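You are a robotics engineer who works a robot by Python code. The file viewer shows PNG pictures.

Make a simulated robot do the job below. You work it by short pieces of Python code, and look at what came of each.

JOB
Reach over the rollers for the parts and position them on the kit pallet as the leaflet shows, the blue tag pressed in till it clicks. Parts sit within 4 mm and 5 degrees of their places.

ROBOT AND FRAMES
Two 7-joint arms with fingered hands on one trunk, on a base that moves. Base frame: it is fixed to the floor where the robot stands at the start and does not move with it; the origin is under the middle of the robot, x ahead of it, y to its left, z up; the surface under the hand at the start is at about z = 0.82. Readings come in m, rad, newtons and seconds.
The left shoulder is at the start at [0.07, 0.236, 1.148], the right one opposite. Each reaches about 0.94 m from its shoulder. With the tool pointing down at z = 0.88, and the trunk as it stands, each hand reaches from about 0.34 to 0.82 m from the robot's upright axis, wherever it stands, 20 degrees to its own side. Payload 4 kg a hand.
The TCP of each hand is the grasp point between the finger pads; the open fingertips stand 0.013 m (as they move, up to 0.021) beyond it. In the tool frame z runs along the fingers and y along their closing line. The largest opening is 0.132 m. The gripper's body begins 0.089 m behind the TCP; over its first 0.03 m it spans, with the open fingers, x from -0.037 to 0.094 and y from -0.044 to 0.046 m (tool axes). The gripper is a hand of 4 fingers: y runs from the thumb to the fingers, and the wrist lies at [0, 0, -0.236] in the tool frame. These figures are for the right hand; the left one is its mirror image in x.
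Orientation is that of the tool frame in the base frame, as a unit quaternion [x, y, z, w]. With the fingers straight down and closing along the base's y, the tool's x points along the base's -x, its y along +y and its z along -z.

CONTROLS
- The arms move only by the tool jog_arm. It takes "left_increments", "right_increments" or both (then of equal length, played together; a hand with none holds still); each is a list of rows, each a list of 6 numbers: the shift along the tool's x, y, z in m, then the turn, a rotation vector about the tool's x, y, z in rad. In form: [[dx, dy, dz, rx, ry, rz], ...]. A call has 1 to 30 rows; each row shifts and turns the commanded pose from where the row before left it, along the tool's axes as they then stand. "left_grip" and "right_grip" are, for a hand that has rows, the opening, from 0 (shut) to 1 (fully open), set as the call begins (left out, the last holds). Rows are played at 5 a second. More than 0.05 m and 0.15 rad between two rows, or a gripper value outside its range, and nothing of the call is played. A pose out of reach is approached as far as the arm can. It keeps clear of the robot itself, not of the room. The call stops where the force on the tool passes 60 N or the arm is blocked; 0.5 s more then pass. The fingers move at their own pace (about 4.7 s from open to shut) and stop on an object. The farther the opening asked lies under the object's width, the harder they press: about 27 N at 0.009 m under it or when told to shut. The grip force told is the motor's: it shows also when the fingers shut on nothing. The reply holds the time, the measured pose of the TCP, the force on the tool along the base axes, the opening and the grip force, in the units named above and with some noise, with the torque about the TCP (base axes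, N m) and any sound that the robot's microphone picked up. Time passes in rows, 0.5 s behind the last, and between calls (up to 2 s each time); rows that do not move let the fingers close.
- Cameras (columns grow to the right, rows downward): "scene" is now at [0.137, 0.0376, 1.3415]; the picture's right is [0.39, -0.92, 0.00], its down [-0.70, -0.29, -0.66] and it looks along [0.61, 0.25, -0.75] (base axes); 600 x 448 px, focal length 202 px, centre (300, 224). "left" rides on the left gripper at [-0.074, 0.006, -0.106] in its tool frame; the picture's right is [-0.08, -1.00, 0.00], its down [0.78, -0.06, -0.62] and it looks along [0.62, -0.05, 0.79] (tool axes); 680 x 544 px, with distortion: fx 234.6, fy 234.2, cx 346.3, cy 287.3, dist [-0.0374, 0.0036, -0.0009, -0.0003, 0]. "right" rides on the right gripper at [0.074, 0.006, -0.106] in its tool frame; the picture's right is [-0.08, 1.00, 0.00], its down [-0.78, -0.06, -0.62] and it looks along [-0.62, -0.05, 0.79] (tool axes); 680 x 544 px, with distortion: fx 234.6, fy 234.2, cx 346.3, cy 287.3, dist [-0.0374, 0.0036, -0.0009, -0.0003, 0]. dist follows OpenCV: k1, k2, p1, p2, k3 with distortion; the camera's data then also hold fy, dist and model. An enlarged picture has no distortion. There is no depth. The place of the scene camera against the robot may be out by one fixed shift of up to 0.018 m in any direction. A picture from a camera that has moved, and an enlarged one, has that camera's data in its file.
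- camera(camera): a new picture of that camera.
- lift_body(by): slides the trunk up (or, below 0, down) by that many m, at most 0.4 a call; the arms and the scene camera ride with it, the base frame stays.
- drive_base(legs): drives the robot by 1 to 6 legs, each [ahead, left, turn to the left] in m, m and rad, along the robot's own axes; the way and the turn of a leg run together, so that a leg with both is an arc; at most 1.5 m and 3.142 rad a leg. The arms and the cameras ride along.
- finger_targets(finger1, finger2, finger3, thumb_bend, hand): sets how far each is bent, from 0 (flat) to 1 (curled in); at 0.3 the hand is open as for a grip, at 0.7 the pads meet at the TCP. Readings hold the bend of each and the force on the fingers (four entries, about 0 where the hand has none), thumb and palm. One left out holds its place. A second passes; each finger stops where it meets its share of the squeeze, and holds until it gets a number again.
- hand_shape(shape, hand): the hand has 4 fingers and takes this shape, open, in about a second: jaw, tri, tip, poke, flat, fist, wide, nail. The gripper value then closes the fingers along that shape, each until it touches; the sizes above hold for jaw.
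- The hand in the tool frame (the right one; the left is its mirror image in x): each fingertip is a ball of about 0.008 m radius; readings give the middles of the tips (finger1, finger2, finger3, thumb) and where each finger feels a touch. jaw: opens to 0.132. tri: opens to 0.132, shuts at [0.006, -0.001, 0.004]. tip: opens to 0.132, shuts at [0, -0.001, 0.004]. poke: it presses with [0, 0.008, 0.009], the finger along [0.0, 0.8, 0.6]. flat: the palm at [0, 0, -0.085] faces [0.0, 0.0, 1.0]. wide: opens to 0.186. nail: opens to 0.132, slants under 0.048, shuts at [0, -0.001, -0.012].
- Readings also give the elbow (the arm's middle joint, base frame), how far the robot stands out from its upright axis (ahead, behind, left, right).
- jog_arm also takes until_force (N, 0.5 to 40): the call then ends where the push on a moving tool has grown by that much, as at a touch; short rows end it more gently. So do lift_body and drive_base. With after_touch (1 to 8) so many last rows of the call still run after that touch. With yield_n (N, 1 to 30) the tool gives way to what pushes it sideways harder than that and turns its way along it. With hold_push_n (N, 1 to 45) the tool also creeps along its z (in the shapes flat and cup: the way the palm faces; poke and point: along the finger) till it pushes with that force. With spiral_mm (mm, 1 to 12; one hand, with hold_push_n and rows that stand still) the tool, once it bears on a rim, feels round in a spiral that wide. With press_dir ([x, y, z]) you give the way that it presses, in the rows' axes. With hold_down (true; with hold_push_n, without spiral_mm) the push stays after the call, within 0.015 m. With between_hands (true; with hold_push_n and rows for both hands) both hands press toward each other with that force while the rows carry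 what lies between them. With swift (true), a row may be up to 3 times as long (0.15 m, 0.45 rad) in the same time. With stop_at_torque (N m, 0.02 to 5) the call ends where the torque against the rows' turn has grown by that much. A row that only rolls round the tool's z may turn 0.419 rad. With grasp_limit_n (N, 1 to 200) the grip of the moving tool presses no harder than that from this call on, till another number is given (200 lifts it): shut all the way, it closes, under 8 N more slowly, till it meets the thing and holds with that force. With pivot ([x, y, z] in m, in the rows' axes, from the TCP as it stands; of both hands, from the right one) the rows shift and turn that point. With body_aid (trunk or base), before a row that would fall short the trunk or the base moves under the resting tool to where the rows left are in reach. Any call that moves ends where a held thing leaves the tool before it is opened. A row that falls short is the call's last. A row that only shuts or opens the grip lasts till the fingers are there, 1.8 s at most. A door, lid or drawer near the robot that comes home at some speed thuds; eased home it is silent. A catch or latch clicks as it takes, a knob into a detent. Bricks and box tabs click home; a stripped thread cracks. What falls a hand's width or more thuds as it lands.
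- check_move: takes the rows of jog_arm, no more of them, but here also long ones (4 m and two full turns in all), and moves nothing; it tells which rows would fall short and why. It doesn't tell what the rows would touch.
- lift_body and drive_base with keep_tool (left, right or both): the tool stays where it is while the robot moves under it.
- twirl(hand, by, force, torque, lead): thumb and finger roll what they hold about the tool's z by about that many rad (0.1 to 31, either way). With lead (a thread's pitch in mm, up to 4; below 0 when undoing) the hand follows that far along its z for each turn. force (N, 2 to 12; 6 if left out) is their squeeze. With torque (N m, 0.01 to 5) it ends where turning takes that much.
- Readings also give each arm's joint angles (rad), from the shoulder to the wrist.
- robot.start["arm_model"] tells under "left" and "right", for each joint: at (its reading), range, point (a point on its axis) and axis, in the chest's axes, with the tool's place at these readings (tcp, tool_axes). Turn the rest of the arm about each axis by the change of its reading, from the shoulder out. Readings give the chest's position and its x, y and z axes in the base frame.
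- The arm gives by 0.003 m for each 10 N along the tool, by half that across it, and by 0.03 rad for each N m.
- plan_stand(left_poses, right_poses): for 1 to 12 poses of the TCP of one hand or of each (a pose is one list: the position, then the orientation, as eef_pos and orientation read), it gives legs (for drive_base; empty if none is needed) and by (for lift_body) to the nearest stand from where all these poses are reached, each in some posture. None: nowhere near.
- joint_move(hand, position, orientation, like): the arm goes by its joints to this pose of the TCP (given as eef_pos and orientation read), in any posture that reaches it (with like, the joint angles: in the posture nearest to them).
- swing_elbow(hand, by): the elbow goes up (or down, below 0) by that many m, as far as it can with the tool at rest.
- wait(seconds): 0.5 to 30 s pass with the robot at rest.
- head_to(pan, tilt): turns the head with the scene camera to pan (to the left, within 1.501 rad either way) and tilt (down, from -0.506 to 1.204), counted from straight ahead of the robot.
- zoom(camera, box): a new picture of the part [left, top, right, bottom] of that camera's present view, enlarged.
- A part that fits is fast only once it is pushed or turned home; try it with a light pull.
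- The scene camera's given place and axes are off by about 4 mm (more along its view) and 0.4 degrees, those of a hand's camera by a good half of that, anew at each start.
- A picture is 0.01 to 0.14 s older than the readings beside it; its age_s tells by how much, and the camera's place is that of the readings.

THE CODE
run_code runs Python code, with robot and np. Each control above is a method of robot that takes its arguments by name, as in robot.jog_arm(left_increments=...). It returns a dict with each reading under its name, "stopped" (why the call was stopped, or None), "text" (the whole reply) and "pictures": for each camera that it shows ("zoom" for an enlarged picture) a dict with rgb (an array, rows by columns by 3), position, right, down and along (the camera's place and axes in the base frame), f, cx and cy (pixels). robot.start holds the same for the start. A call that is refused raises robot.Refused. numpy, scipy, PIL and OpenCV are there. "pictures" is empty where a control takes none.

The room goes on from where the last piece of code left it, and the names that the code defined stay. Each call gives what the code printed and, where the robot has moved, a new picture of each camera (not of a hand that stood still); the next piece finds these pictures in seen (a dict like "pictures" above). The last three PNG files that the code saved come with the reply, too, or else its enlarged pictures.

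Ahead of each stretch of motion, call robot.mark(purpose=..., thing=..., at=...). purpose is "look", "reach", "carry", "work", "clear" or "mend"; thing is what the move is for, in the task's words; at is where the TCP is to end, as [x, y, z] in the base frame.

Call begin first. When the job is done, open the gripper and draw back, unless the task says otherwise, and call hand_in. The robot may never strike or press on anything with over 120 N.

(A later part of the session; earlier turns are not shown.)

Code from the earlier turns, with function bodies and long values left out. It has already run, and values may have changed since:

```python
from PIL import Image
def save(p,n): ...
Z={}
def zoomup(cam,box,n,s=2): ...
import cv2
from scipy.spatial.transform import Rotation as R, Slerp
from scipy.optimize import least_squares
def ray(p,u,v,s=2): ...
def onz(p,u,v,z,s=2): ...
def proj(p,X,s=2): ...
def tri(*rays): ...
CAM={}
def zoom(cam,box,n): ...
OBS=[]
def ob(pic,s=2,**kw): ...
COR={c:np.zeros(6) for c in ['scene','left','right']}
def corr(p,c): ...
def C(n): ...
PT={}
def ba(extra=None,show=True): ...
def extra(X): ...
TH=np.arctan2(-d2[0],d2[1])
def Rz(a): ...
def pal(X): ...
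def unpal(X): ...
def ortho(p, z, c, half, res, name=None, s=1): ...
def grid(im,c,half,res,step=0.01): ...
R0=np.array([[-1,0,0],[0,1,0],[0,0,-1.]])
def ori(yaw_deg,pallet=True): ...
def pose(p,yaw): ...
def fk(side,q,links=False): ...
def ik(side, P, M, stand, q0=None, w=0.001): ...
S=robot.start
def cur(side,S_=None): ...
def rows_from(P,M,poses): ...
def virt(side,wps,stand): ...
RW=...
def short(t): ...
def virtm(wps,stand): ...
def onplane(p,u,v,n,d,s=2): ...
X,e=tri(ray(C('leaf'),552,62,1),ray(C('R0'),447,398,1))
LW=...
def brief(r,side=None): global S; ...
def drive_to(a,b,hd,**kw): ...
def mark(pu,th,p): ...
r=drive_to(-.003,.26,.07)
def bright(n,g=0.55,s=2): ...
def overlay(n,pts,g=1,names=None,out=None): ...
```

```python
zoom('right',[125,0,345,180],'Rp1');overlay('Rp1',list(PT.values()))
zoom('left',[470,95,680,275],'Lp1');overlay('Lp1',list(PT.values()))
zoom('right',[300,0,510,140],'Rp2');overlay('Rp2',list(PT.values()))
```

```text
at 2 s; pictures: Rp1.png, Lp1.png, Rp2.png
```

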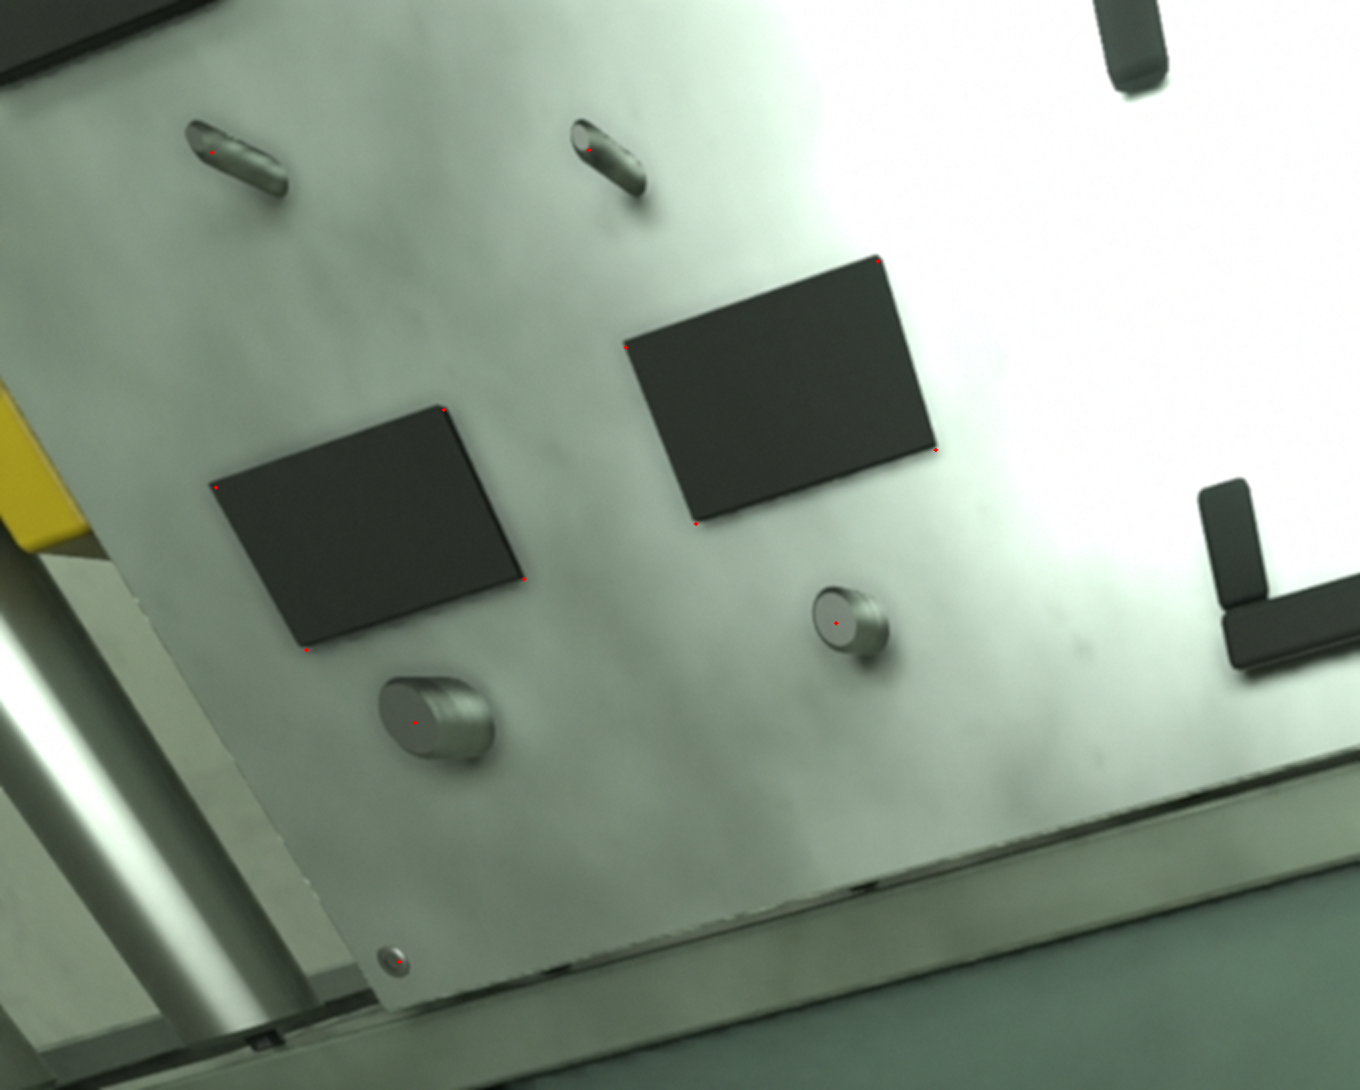

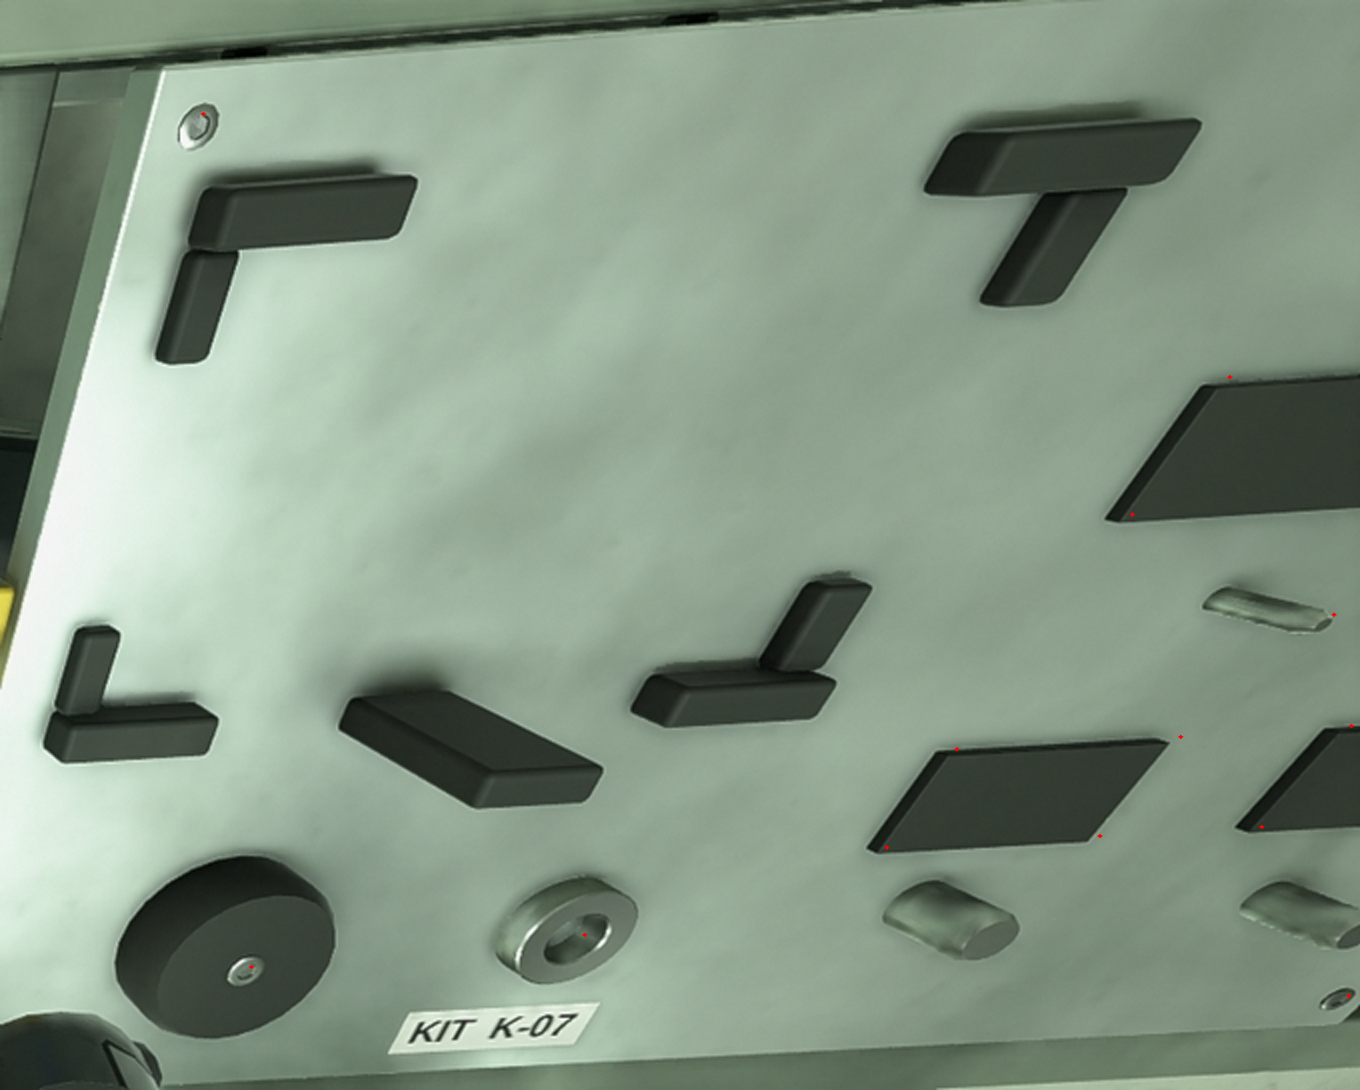

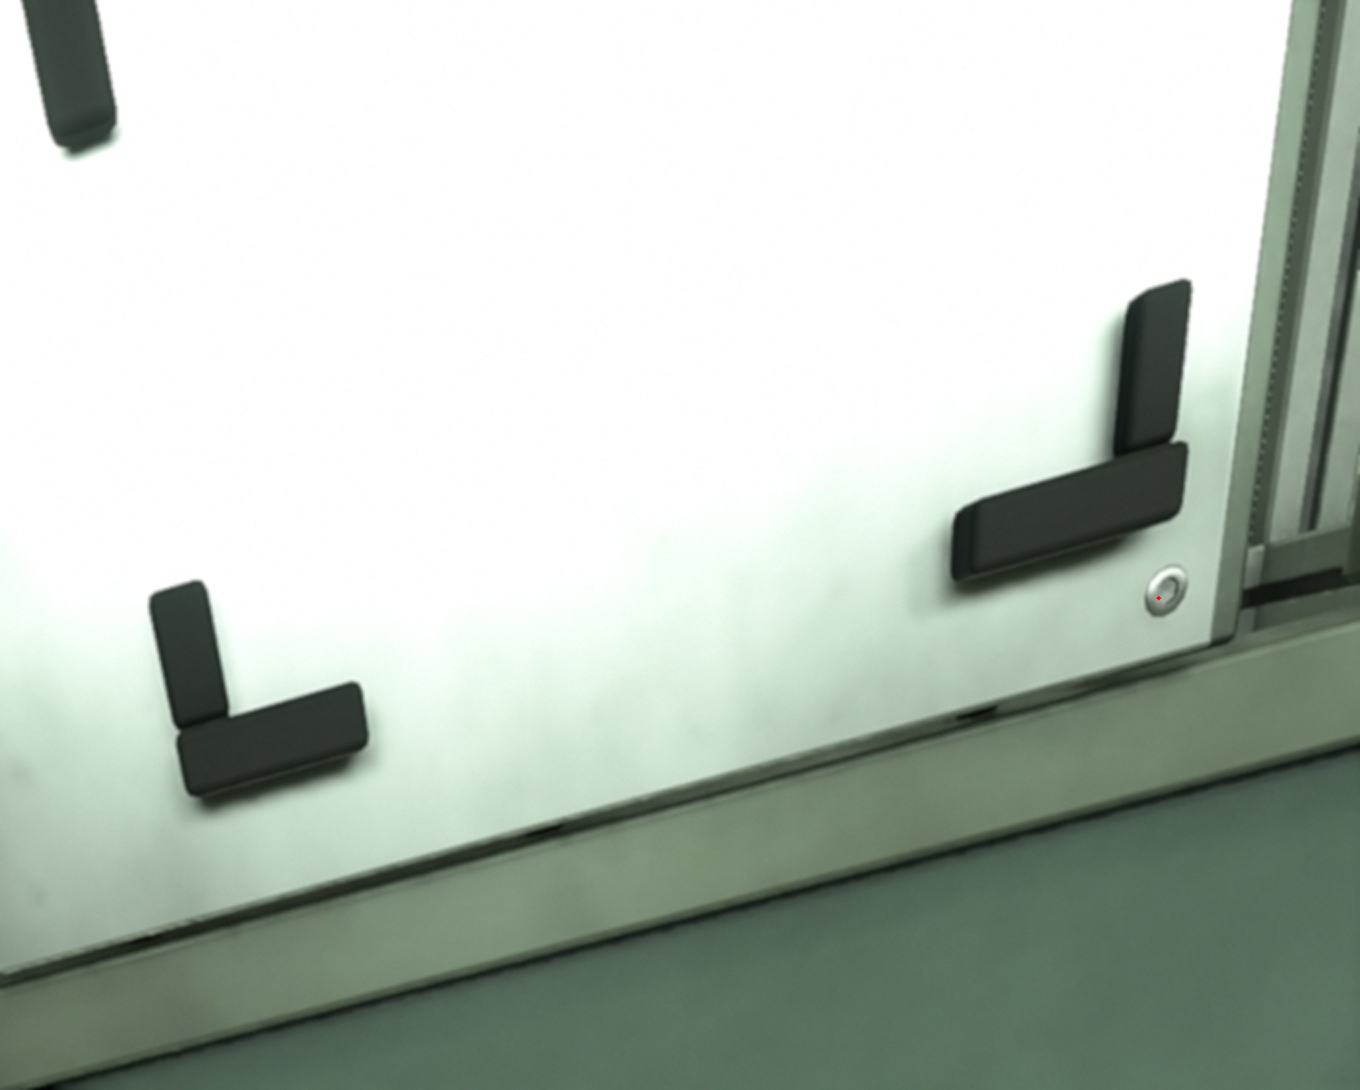

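```python
ob('Rp1',scrFR=(393,961),pinBf=(410,719),pinAf=(834,620),pinAm=(581,138),pinBm=(197,137),padBf_nr=(210,484),padBf_nl=(438,405),padBf_fr=(301,646),padBf_fl=(519,576),padAf_nr=(624,342),padAf_nl=(878,255),padAf_fl=(935,445),padAf_fr=(695,520))
ob('Rp2',scrFL=(1166,589))
ob('Lp1',scrFL=(198,125),boss=(244,971),sock=(577,938),pinAn=(990,940),pinAm=(1323,622),scrNR=(1338,998),padAn_fl=(946,752),padAn_fr=(1169,741),padAn_nr=(1088,841),padAn_nl=(877,853),padAf_fl=(1214,386),padAf_nl=(1118,521),padBn_fl=(1337,729),padBn_nl=(1249,832))
ob('Sp1',scrFL=(213,24),scrFR=(1040,212),scrNR=(1141,856),boss=(198,417),sock=(435,497),pinAn=(705,570),pinBn=(994,671),pinBf=(959,251),pinAf=(729,189),padAf_fl=(656,237),padAf_fr=(780,267),padAn_fl=(637,429),padAn_fr=(777,467),padBn_fl=(885,497),padBn_fr=(1036,538),padBf_fl=(876,291),padBf_fr=(1009,323),p1s=(940,35),p1m=(1082,43))
ob('Sh1',h_eye=(611,185),h_s1=(310,392),h_s2=(313,419),h_d1=(405,502),h_d2=(643,591),h_d3=(507,351),tag=(686,778),h_lev=(521,80))
ob('Rh1',h_eye=(802,803),h_s1=(1062,466),h_s2=(1023,451),h_d1=(804,429),h_d2=(422,431),h_d3=(855,543),tag=(302,177),h_lev=(962,937))
ob('housing',h_eye=(491,214),h_s1=(282,431),h_s2=(294,457),h_d1=(402,533),h_d2=(613,605),tag=(619,776),h_lev=(441,122))
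ob('Ltag',tag=(664,548))
JIT={}
def gkey(n): return (CAM[n],)+tuple(np.round(Z[n]['position'],4))+tuple(np.round(Z[n]['along'],4))
def C(n): return corr(Z[n],COR[CAM[n]]+JIT.get(gkey(n),0))
def ba(extra=None,show=False):
    names=sorted({o[0] for o in OBS})
    names=[n for n in names if len({tuple(np.round(Z[o[1]]['position'],2)) for o in OBS if o[0]==n})>1]
    X0=[tri(*[ray(C(o[1]),o[2],o[3]) for o in OBS if o[0]==n])[0] for n in names]
    cams=['scene','left','right']
    sig=np.array([[.011]*3+[.006]*3,[.002,.002,.003]+[.0035]*3,[.002,.002,.003]+[.0035]*3]); js=np.array([.0004]*3+[.001]*3)
    obs=[o for o in OBS if o[0] in names]
    G=sorted({gkey(o[1]) for o in obs}); gi=np.array([G.index(gkey(o[1])) for o in obs]); ci=np.array([cams.index(CAM[o[1]]) for o in obs]); xi=np.array([names.index(o[0]) for o in obs])
    Ms=[];Os=[];Ds=[]
    for k,pic,u,v in obs:
        p=corr(Z[pic],np.zeros(6)); M=np.c_[p['right'],p['down'],p['along']]; o,d=ray(p,u,v); Ms.append(M);Os.append(o);Ds.append(M.T@d)
    Ms,Os,Ds=map(np.array,(Ms,Os,Ds)); n0=18+6*len(G)
    def f(x):
        cc=x[:18].reshape(3,6); jj=x[18:n0].reshape(-1,6); X=x[n0:].reshape(-1,3)
        c=cc[ci]+jj[gi]
        o=Os+np.einsum('nij,nj->ni',Ms,c[:,:3]); d=np.einsum('nij,nj->ni',Ms,R.from_rotvec(c[:,3:]).apply(Ds))
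        w=X[xi]-o; e=w-d*(w*d).sum(1)[:,None]
        return np.r_[e.ravel()/.0003,(cc/sig).ravel(),(jj/js).ravel(),extra(dict(zip(names,X))) if extra else []]
    s=least_squares(f,np.r_[np.concatenate([COR[c] for c in cams]),np.zeros(6*len(G)),np.ravel(X0)],x_scale=1e-3,loss='soft_l1',f_scale=2)
    for i,c in enumerate(cams): COR[c]=s.x[6*i:6*i+6]
    for i,g in enumerate(G): JIT[g]=s.x[18+6*i:24+6*i]
    PT.update(dict(zip(names,s.x[n0:].reshape(-1,3))))
    res=np.linalg.norm(s.fun[:3*len(obs)].reshape(-1,3),axis=1)*0.3
    print('rms mm',np.sqrt((res**2).mean()),'worst',[(obs[i][0],obs[i][1],float(round(res[i],2))) for i in np.argsort(-res)[:4]])
    print(COR); print('jit',[(g[0],np.round(JIT[g]*1000,1)) for g in G])
    if show:
        for n in names: print(n,pal(PT[n]))
ba(extra,True)
for k in PT:
    if k.startswith('h_'): print(k,PT[k])
d1=PT['scrFR']-PT['scrNR']; d2=PT['scrFL']-PT['scrFR']
print(np.degrees(np.arctan2(d1[1],d1[0])),np.degrees(np.arctan2(-d2[0],d2[1])),np.linalg.norm(d1),np.linalg.norm(d2))
```

```text
rms mm 0.22110415548850884 worst [('pinBm', 'Rp1', 0.57), ('scrFL', 'Sp1', 0.54), ('pinAm', 'Lpal2', 0.52), ('pinBm', 'Lpal2', 0.43)]
{'scene': array([-0.0063, -0.0022,  0.0089,  0.0013, -0.0011, -0.0016]), 'left': array([-0.0011, -0.0002,  0.0022, -0.0026,  0.004 , -0.0012]), 'right': array([-0.0019,  0.001 , -0.0011, -0.0005,  0.0036, -0.0003])}
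jit [('left', array([-0. , -0.1, -0.2,  0.3,  0.3,  0.2])), ('left', array([-0. ,  0.1,  0.3, -0.5,  0. , -0.3])), ('right', array([-0. , -0.2,  0.4,  0.3,  0.1,  0.3])), ('right', array([-0. ,  0.2, -0.4, -0.4,  0.1, -0.3])), ('scene', array([ 0. , -0. , -0. ,  0.5,  0.3, -0.4])), ('scene', array([-0. ,  0. ,  0. , -0.4, -0.3,  0.4]))]
boss [0.238  0.3968 0.8529]
h_d1 [0.6366 0.6991 0.8481]
h_d2 [0.6172 0.6067 0.8477]
h_d3 [0.6224 0.6345 0.9293]
h_eye [0.6588 0.6109 0.9654]
h_lev [0.7034 0.6612 0.9657]
h_s1 [0.6397 0.7226 0.8846]
h_s2 [0.6401 0.7257 0.8732]
p1b [ 0.5328 -0.0976  0.8424]
p1m [ 0.5504 -0.0095  0.8403]
p1s [0.5341 0.0678 0.8421]
p2b [ 0.6647 -0.1672  0.8425]
p2m [ 0.6969 -0.0832  0.8395]
p2s [ 0.692  -0.0043  0.8426]
padAf_fl [0.3769 0.2117 0.8354]
padAf_fr [0.3769 0.152  0.8358]
padAf_nl [0.3471 0.2113 0.8357]
padAf_nr [0.3474 0.1517 0.8358]
padAn_fl [0.2868 0.2115 0.8353]
padAn_fr [0.2869 0.1516 0.8358]
padAn_nl [0.2571 0.211  0.8358]
padAn_nr [0.2573 0.1512 0.836 ]
padBf_fl [0.3771 0.1066 0.8355]
padBf_fr [0.3774 0.0468 0.8357]
padBf_nl [0.3474 0.1062 0.8357]
padBf_nr [0.3477 0.0467 0.8357]
padBn_fl [0.2872 0.1063 0.8353]
padBn_fr [0.2872 0.0466 0.8358]
padBn_nl [0.2574 0.1059 0.8359]
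pinAf [0.402  0.1817 0.855 ]
pinAm [0.3253 0.1656 0.8548]
pinAn [0.237  0.1833 0.8554]
pinBf [0.3977 0.0748 0.855 ]
pinBm [0.3095 0.0926 0.8541]
pinBn [0.2326 0.076  0.8535]
scrFL [0.4402 0.4714 0.8331]
scrFR [0.4416 0.023  0.8328]
scrNR [0.1935 0.0223 0.8328]
sock [0.2367 0.2914 0.8421]
tag [0.5529 0.5656 0.8394]
h_d1 [0.4787 0.8153 0.8481]
h_d2 [0.4788 0.7209 0.8477]
h_d3 [0.4782 0.7492 0.9293]
h_eye [0.5187 0.7337 0.9654]
h_lev [0.5519 0.792  0.9657]
h_s1 [0.4769 0.839  0.8846]
h_s2 [0.4767 0.8422 0.8732]
12.073114951307112 12.083792823434788 0.24817319243561098 0.44840798761933376
at 2 s; pictures: none, as the robot has not moved
```

```python
zoomup('scene',[295,60,415,190],'Shand')
zoomup('scene',[60,90,200,215],'ShandL')
def tool(side,X,S_=None):
    P,M=cur(side,S_); return (np.asarray(X)-P)@M
def ontoolx(side,p,u,v,x,s=2,S_=None):
    P,M=cur(side,S_); return tool(side,onplane(p,u,v,M[:,0],P@M[:,0]+x,s),S_)
for (u,v,x) in [(200,328,.012),(205,286,.011),(527,264,.034),(509,224,.033)]:
    print(ontoolx('right',C('R0'),u,v,x,1,robot.start))
print('wall',pal(onz(C('under'),910,243,0)),pal(onz(C('under'),1195,290,0)))
```

```text
[ 0.012  -0.0573 -0.046 ]
[ 0.011  -0.0699 -0.0169]
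[ 0.034   0.0563 -0.0479]
[ 0.033   0.0679 -0.0174]
wall [ 0.8226 -0.9751  0.    ] [ 0.8273 -1.3434  0.    ]
at 2 s; pictures: Shand.png, ShandL.png
```

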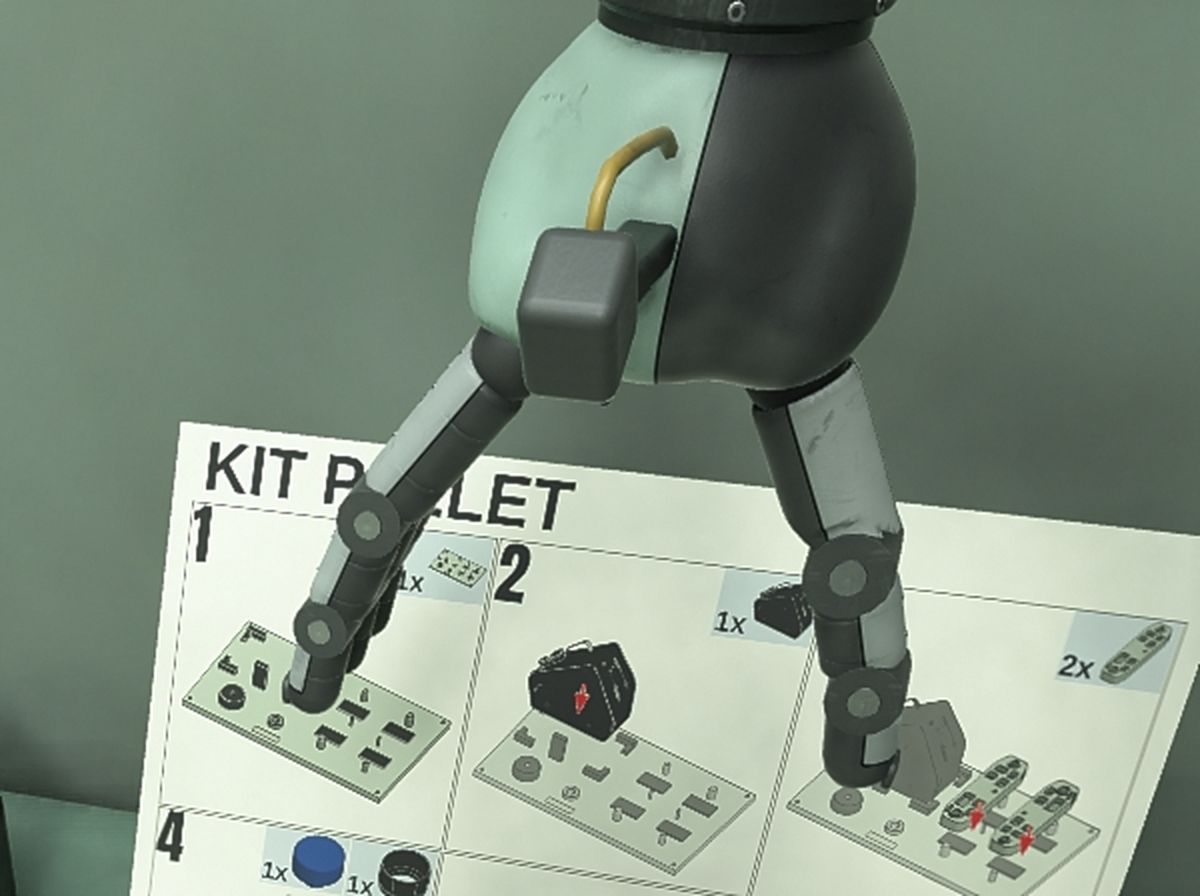

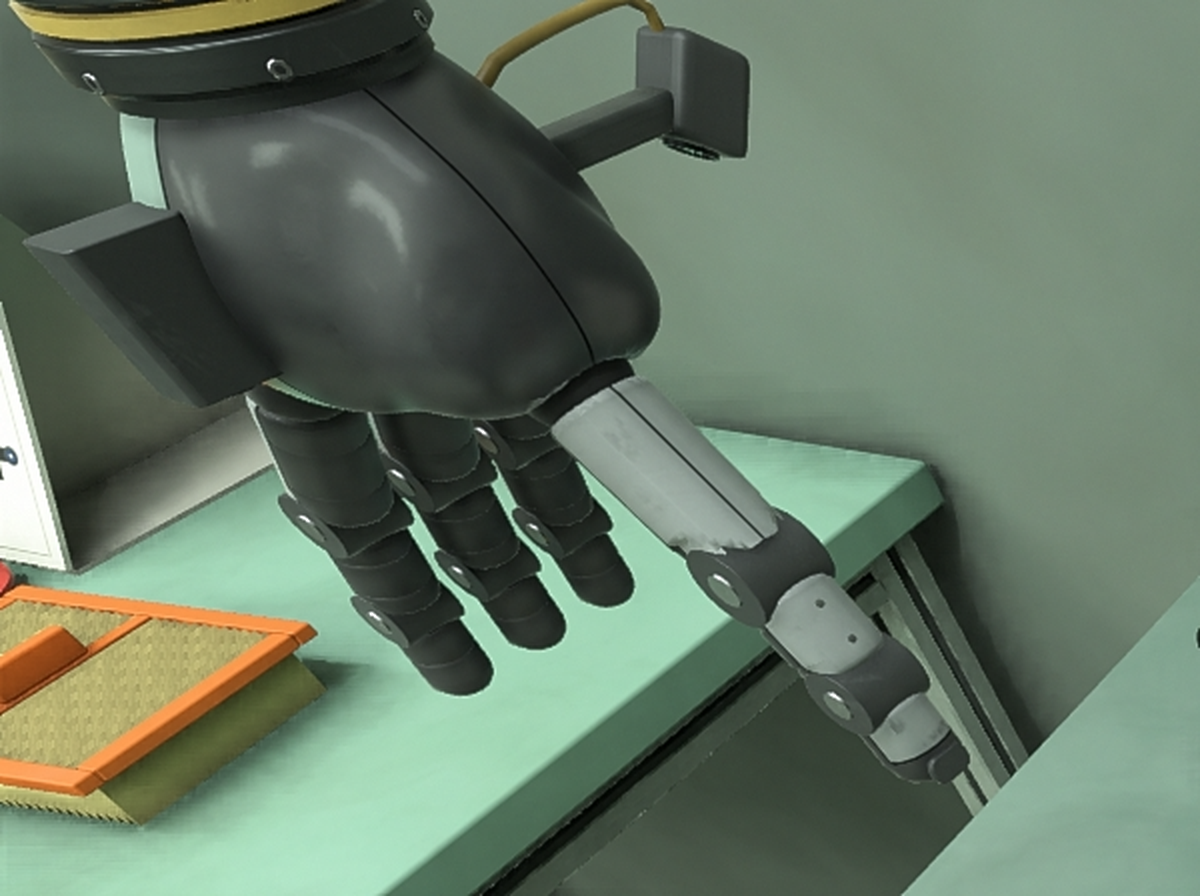

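```python
def asM(o): return ori(o) if np.isscalar(o) else o
def plan(side,wps,v=0.04,w=0.13,blend=0.04,start=None,ease=True,n=None):
    P,M=start or cur(side)
    Ps=[P]+[unpal(p) for p,_ in wps]; Ms=[M]+[asM(o) for _,o in wps]
    d=[max(np.linalg.norm(Ps[i+1]-Ps[i])/v,R.from_matrix(Ms[i].T@Ms[i+1]).magnitude()/w,1e-3) for i in range(len(wps))]
    T=np.r_[0,np.cumsum(d)]; sl=Slerp(T,R.from_matrix(Ms)); Ps=np.array(Ps)
    def at(t):
        h=min(blend/v,t,T[-1]-t); ts=np.clip(t+np.linspace(-h,h,21),0,T[-1])
        return np.array([np.interp(ts,T,Ps[:,k]).mean() for k in range(3)]), sl(ts).mean().as_matrix()
    N=n or int(np.ceil(T[-1]+(1.7 if ease and T[-1]>1.5 else 0)))
    wt=np.ones(N)
    if ease and N>=4: wt[0]=wt[-1]=.4; wt[1]=wt[-2]=.8
    ts=np.minimum(np.cumsum(wt)/wt.sum()*T[-1],T[-1])
    return rows_from(P,M,[at(t) for t in ts])
def chk(side,rows):
    t=robot.check_move(**{side+'_increments':rows})['text']; return short(t)
def go(side,wps,grip=None,v=.04,w=.13,blend=.04,hold=0,check=True,n=None,ease=True,**kw):
    rows=plan(side,wps,v,w,blend,n=n,ease=ease)+[[0.]*6]*hold
    if check:
        c=chk(side,rows)
        if c!='ok': print('NOT MOVED',len(rows),c); return None
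    a={side+'_increments':rows}
    if grip is not None: a[side+'_grip']=float(grip)
    r=robot.jog_arm(**a,**kw); print('rows',len(rows)); brief(r,side); return r
def vortho(p,x,y0,y1,z0,z1,res=.0002):
    ys=np.arange(y0,y1,-res); zs=np.arange(z0,z1,-res); Zz,Y=np.meshgrid(zs,ys,indexing='ij')
    uv=proj(p,np.c_[np.full(Y.size,x),Y.ravel(),Zz.ravel()],1).reshape(*Y.shape,2).astype(np.float32)-.5
    im=cv2.remap((255*(p['rgb']/255.)**.55).astype(np.uint8),uv[...,0],uv[...,1],cv2.INTER_CUBIC)
    return grid(im,((z0+z1)/2,(y0+y1)/2),((z0-z1)/2,(y0-y1)/2),res)
Image.fromarray(vortho(C('Sh1'),.4788,.88,.66,.99,.81)).save('o1.png')
mark('reach','black housing',[.676,.632,.94])
r=go('left',[([.675,.635,1.02],25)])
```

```text
NOT MOVED 10 x10(joint 2, 5 0.008)
at 2 s; pictures: scene, o1.png
```

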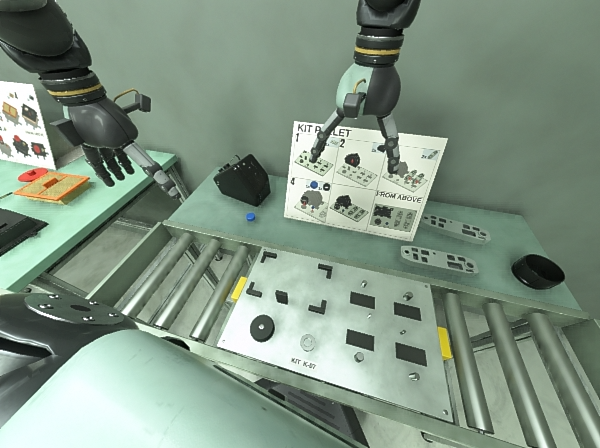

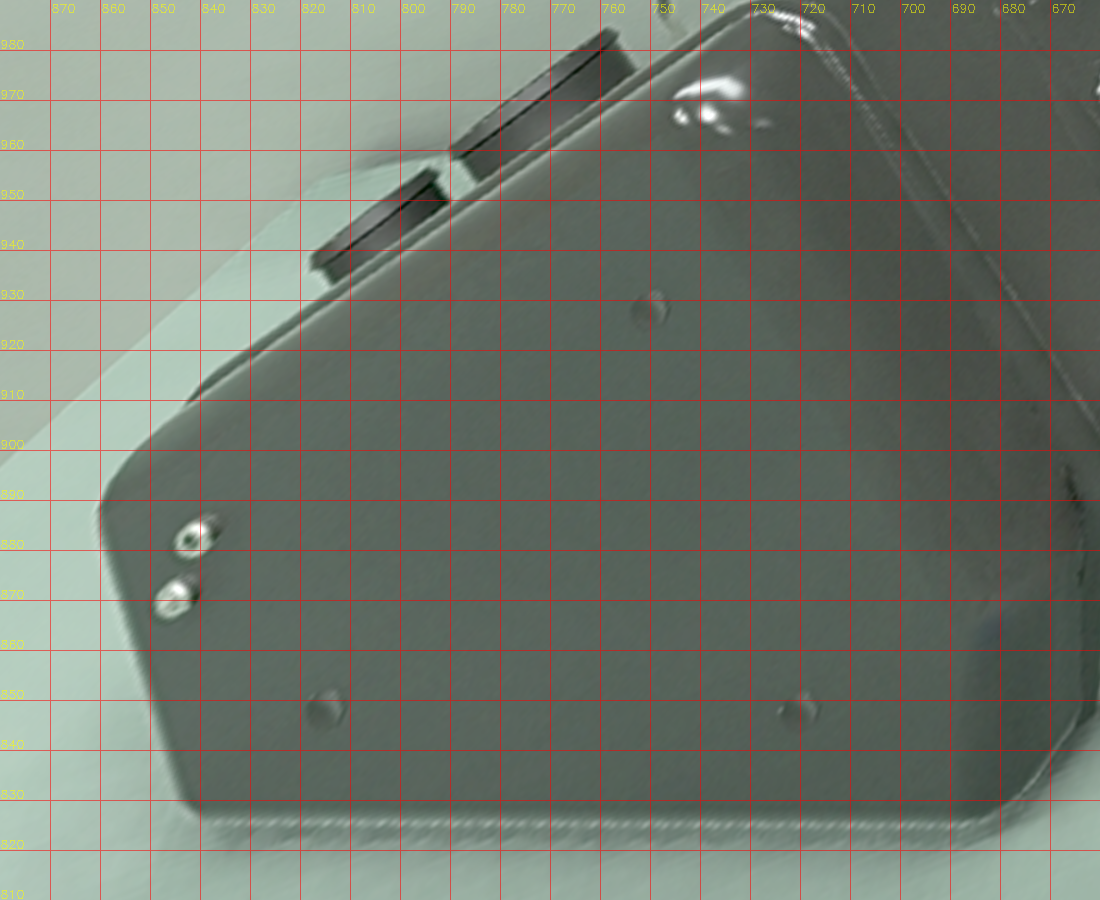

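```python
print(pal([.528,.757,.936]))
r=go('left',[([.668,.637,1.014],20)])
if r: zoom('left',[200,40,500,330],'Lh2');bright('Lh2')
```

```text
[0.6728 0.6318 0.936 ]
rows 10
t 5.5 stopped None
left pal [0.6673 0.6347 1.0139] ypr [20.26  0.    0.  ] F [-0.5  0.2  0. ] T [-0.01  0.    0.  ] w 0.1319 gf 0.0 ff [0.1, 0.1, 0.0, 0.1, 0.0, 0.1] q [-0.904, 2.552, 0.614, 0.972, -1.464, 0.738, -2.496]
chest [-0.001   0.2596  1.1479] [-0.0577, 0.2485, 0.072]
["left joints allow a turn about the tool's z of: [0.524, -5.411]"]
at 6 s; pictures: scene, left, Lh2.png
```

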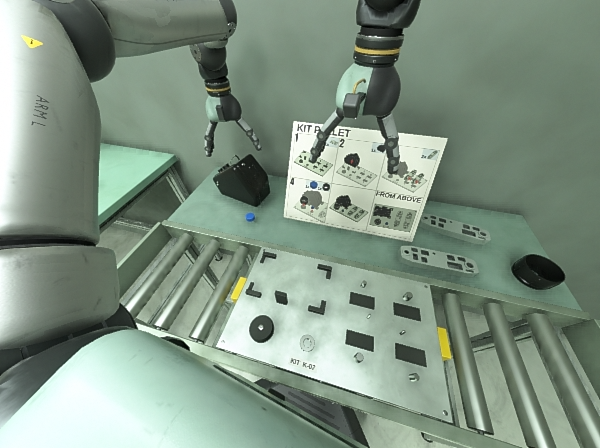

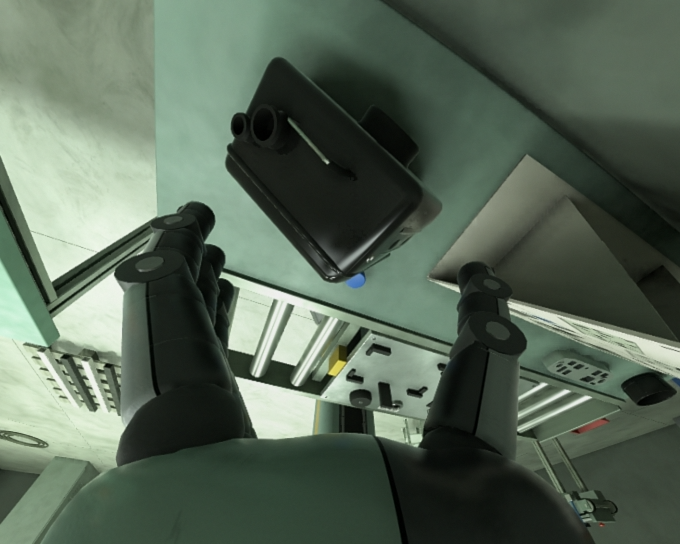

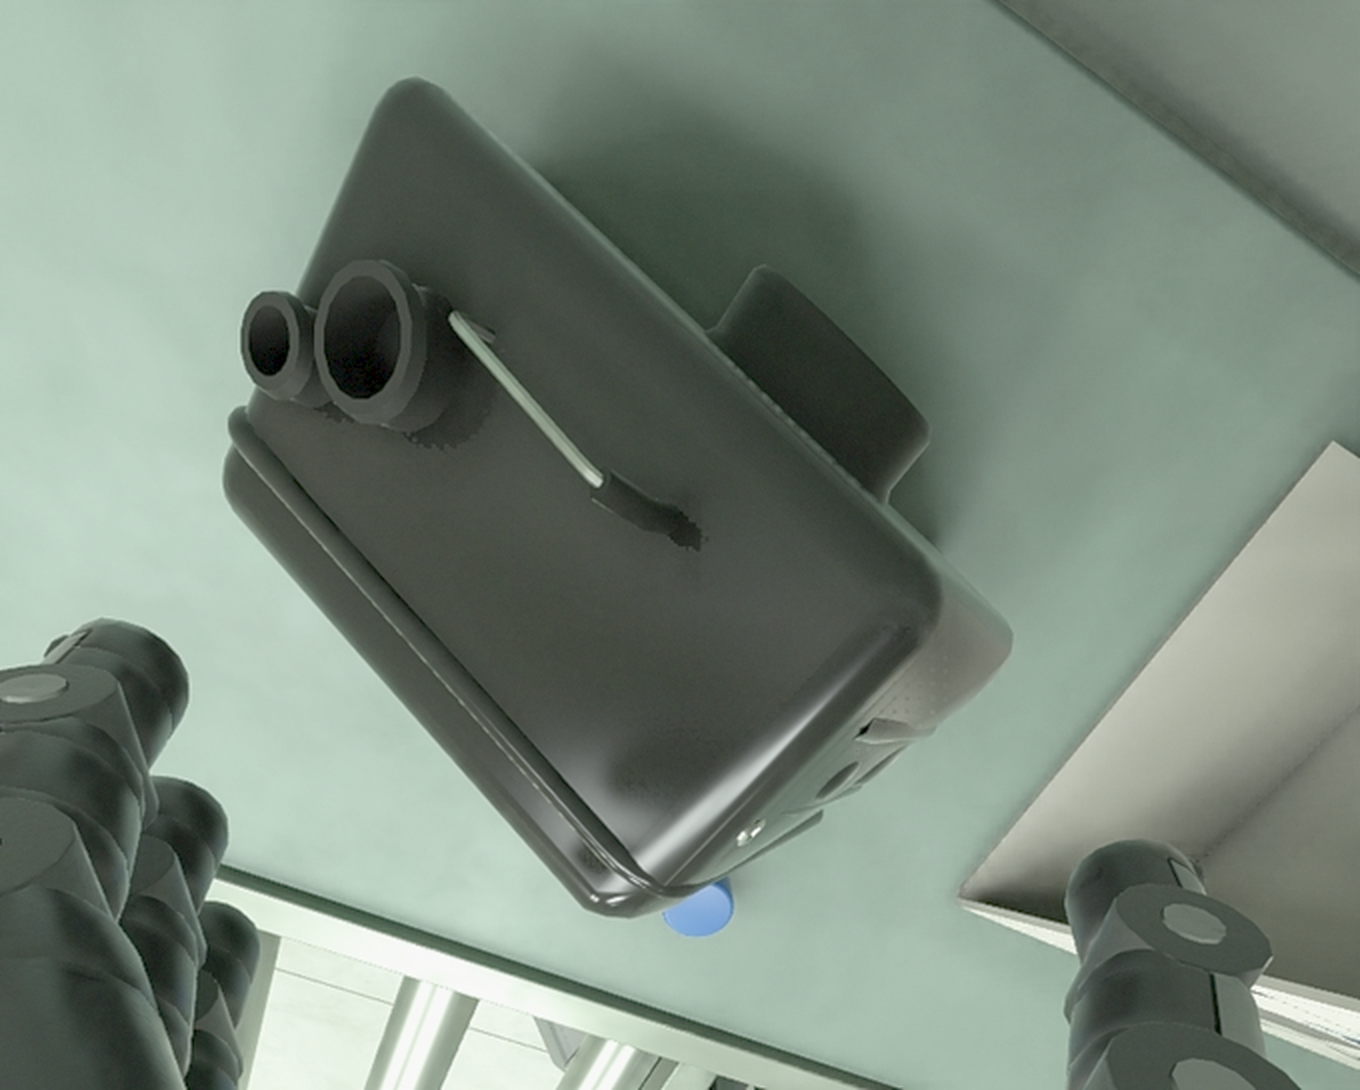

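```python
p=C('Lh2');print(p['position'])
for z in [.86,.88,.9,.92]:
    a=onz(p,760,266,z);b=onz(p,929,440,z);print(z,a,b,np.linalg.norm(a-b))
for (u,v,z) in [(460,105,.89),(600,235,.89),(960,575,.89),(1000,615,.89),(240,515,.9),(400,695,.93),(570,890,.965)]:
    print(onz(p,u,v,z))
print(proj(p,[PT['h_eye'],PT['h_lev'],PT['tag']]))
```

```text
[0.5817 0.8026 1.1179]
0.86 [0.596  0.7846 0.86  ] [0.5955 0.7247 0.86  ] 0.05998196254462423
0.88 [0.5949 0.786  0.88  ] [0.5944 0.7307 0.88  ] 0.055329672989814865
0.9 [0.5938 0.7874 0.9   ] [0.5933 0.7368 0.9   ] 0.0506773834350054
0.92 [0.5927 0.7888 0.92  ] [0.5923 0.7428 0.92  ] 0.04602509388019593
[0.578  0.8494 0.89  ]
[0.5782 0.8168 0.89  ]
[0.5779 0.7044 0.89  ]
[0.5775 0.688  0.89  ]
[0.485  0.8559 0.9   ]
[0.4827 0.8054 0.93  ]
[0.4823 0.7546 0.965 ]
[[747.7404 826.7799]
 [607.639  504.1163]
 [698.5391 909.0055]]
at 6 s; pictures: none, as the robot has not moved
```

```python
r=go('left',[([.6725,.632,.995],74),([.6728,.6318,.972],78),([.6728,.6318,.937],78)],v=.025,blend=.012)
zoom('scene',[195,110,295,226],'Sh2');bright('Sh2')
```

```text
rows 12
t 8.4 stopped None
left pal [0.6732 0.632  0.9384] ypr [77.94  0.08  0.08] F [ 0.1 -0.2 -0.1] T [ 0.   -0.03 -0.01] w 0.1319 gf 0.0 ff [0.1, 0.1, 0.1, 0.0, 0.1, 0.0] q [-0.949, 2.512, 0.531, 1.129, -1.194, 0.707, -1.269]
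chest [-0.001   0.2597  1.1481] [-0.0577, 0.2485, 0.072]
["left joints allow a turn about the tool's z of: [1.745, -4.363]"]
at 8 s; pictures: scene, left, Sh2.png
```

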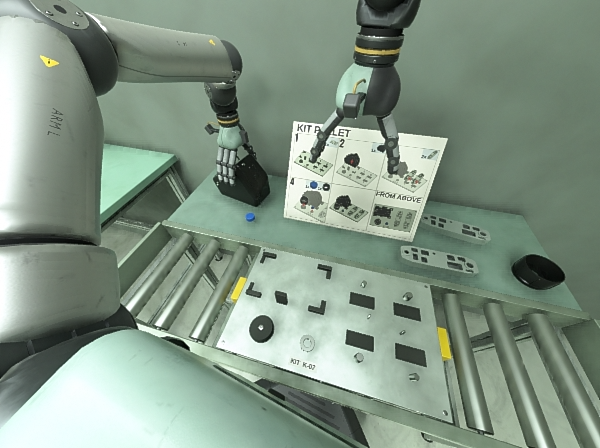

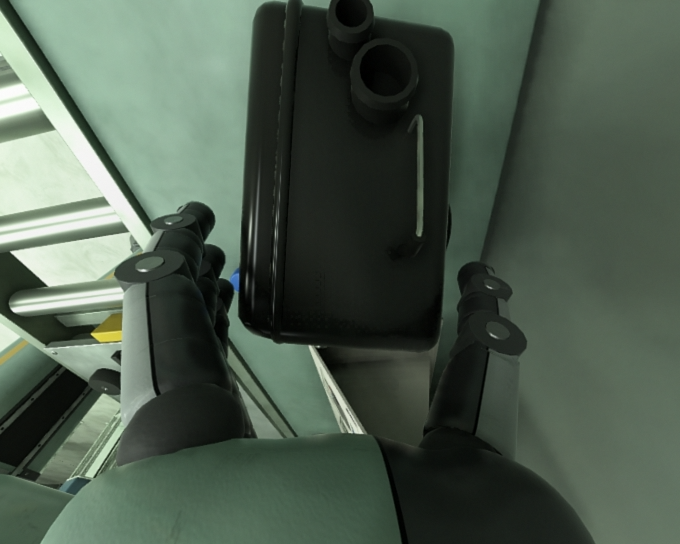

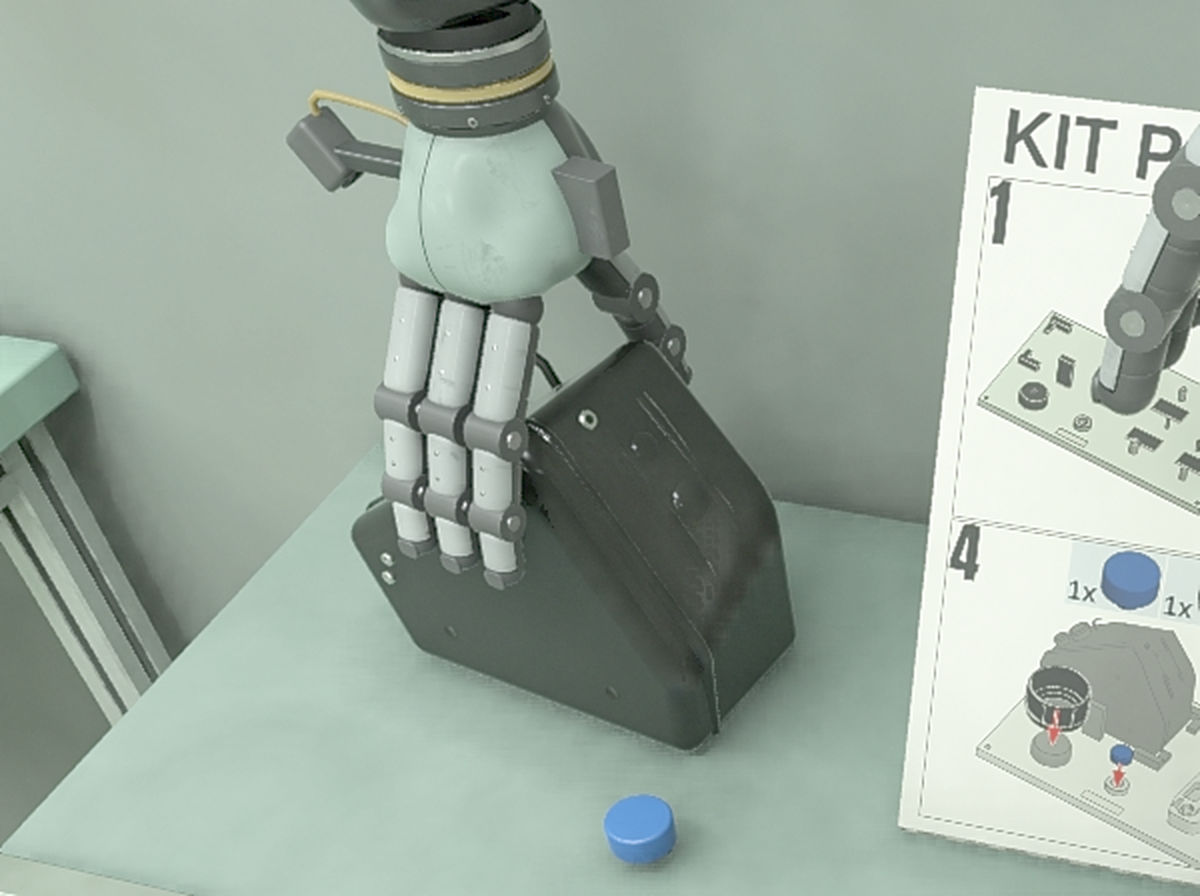

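```python
def snap(cam,n):
    r=robot.camera(camera=cam); Z[n]=r['pictures'][cam]; CAM[n]=cam; return r
Z['Lpre']=seen['left'];CAM['Lpre']='left';Spre=S
r=robot.jog_arm(left_increments=[[0.]*6],left_grip=0.0); brief(r,'left'); print(r['left_fingertips'],r['left_bend'])
```

```text
t 11.3 stopped None
left pal [0.6741 0.6317 0.9379] ypr [77.94  0.08  0.08] F [ 0.6 -0.  -0.6] T [0.03 0.08 0.  ] w 0.0942 gf 27.1 ff [9.2, 9.7, 9.7, 0.1, 28.9, 0.0] q [-0.951, 2.513, 0.531, 1.127, -1.194, 0.709, -1.271]
chest [-0.0006  0.2596  1.1481] [-0.0577, 0.2485, 0.072]
['left_touch: [[-0.0227, 0.0501, 0.0053], [0.0, 0.0502, 0.0055], [0.0228, 0.0497, 0.0043], [0.0002, -0.0498, 0.0028]]', "left joints allow a turn about the tool's z of: [1.745, -4.363]"]
[[-0.0227, 0.0547, 0.006], [-0.0001, 0.0553, 0.0045], [0.0239, 0.0556, 0.0052], [0.0001, -0.0571, 0.0042]] [0.41, 0.41, 0.42, 0.42]
at 11 s; pictures: scene, left
```

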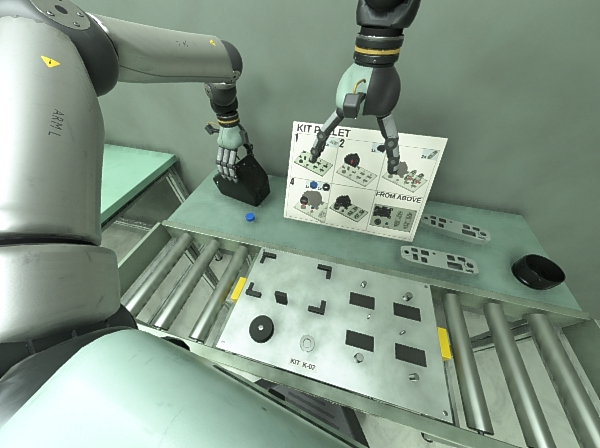

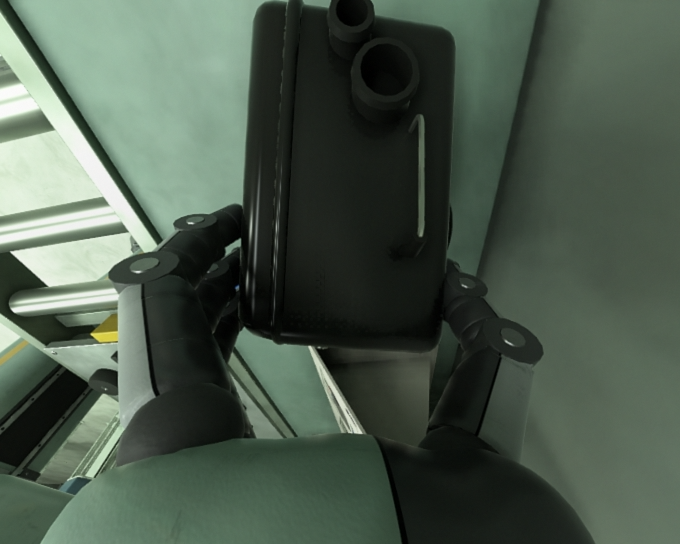

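```python
Sgrasp=S
Hloc={k:tool('left',PT[k],Spre) for k in PT if k.startswith('h_')}
Lw=[([.672,.632,.99],78),([.50,.60,1.0],84),([.40,.47,.995],90),([.385,.37,.99],90),([.375,.359,.978],90)]
Lr=plan('left',Lw,v=.035,blend=.03)
Rr=plan('right',[([.5345,-.017,.95],90.3)],n=len(Lr)-3)+[[0.]*6]*3
print(len(Lr),np.abs(np.array(Rr)).max(0))
t=robot.check_move(left_increments=Lr,right_increments=Rr)['text'];print(t)
if 'fall short' not in t:
    mark('carry','black housing',[.3665,.359,.95])
    r=robot.jog_arm(left_increments=Lr,right_increments=Rr,right_grip=0.58); brief(r); print(r['left_fingertips'])
    zoom('scene',[228,190,368,335],'Sh3');bright('Sh3')
```

```text
17 [0.0218 0.0234 0.014  0.0001 0.0001 0.1384]
every row is in reach
left fingertips at the last pose, as now bent (base frame): [[0.233, 0.441, 0.971], [0.237, 0.419, 0.972], [0.242, 0.396, 0.972], [0.347, 0.441, 0.973]]
right fingertips at the last pose, as now bent (base frame): [[0.457, 0.054, 0.947], [0.452, 0.077, 0.947], [0.447, 0.099, 0.947], [0.597, 0.108, 0.947]]
t 15.9 stopped None
left pal [0.3735 0.3616 0.9773] ypr [89.87 -0.14 -0.18] F [ 0.3 -0.5 -3.5] T [-0.06 -0.01  0.01] w 0.0942 gf 27.3 ff [9.1, 9.6, 9.5, 0.1, 28.5, 0.1] q [-0.661, 2.499, 1.089, 2.407, -1.115, 0.545, 0.281]
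right pal [ 0.5321 -0.017   0.9523] ypr [90.19  0.13  0.34] F [-0.4  0.2 -0.3] T [-0.02  0.04  0.  ] w 0.0766 gf 0.0 ff [0.0, 0.0, 0.0, 0.1, 0.0, 0.1] q [2.253, 0.447, -2.286, 1.646, -1.15, 0.576, -0.613]
chest [-0.0018  0.2573  1.1483] [-0.0577, 0.2485, 0.072]
['left_touch: [[-0.0229, 0.0496, 0.0058], [0.0002, 0.0493, 0.0049], [0.0228, 0.05, 0.0048], [0.0005, -0.0504, 0.0029]]', "left joints allow a turn about the tool's z of: [3.142, -2.618]", "right joints allow a turn about the tool's z of: [3.665, -2.443]"]
[[-0.0227, 0.0547, 0.006], [-0.0001, 0.0553, 0.0045], [0.0239, 0.0556, 0.0052], [0.0001, -0.0571, 0.0042]]
at 16 s; pictures: scene, right, left, Sh3.png
```

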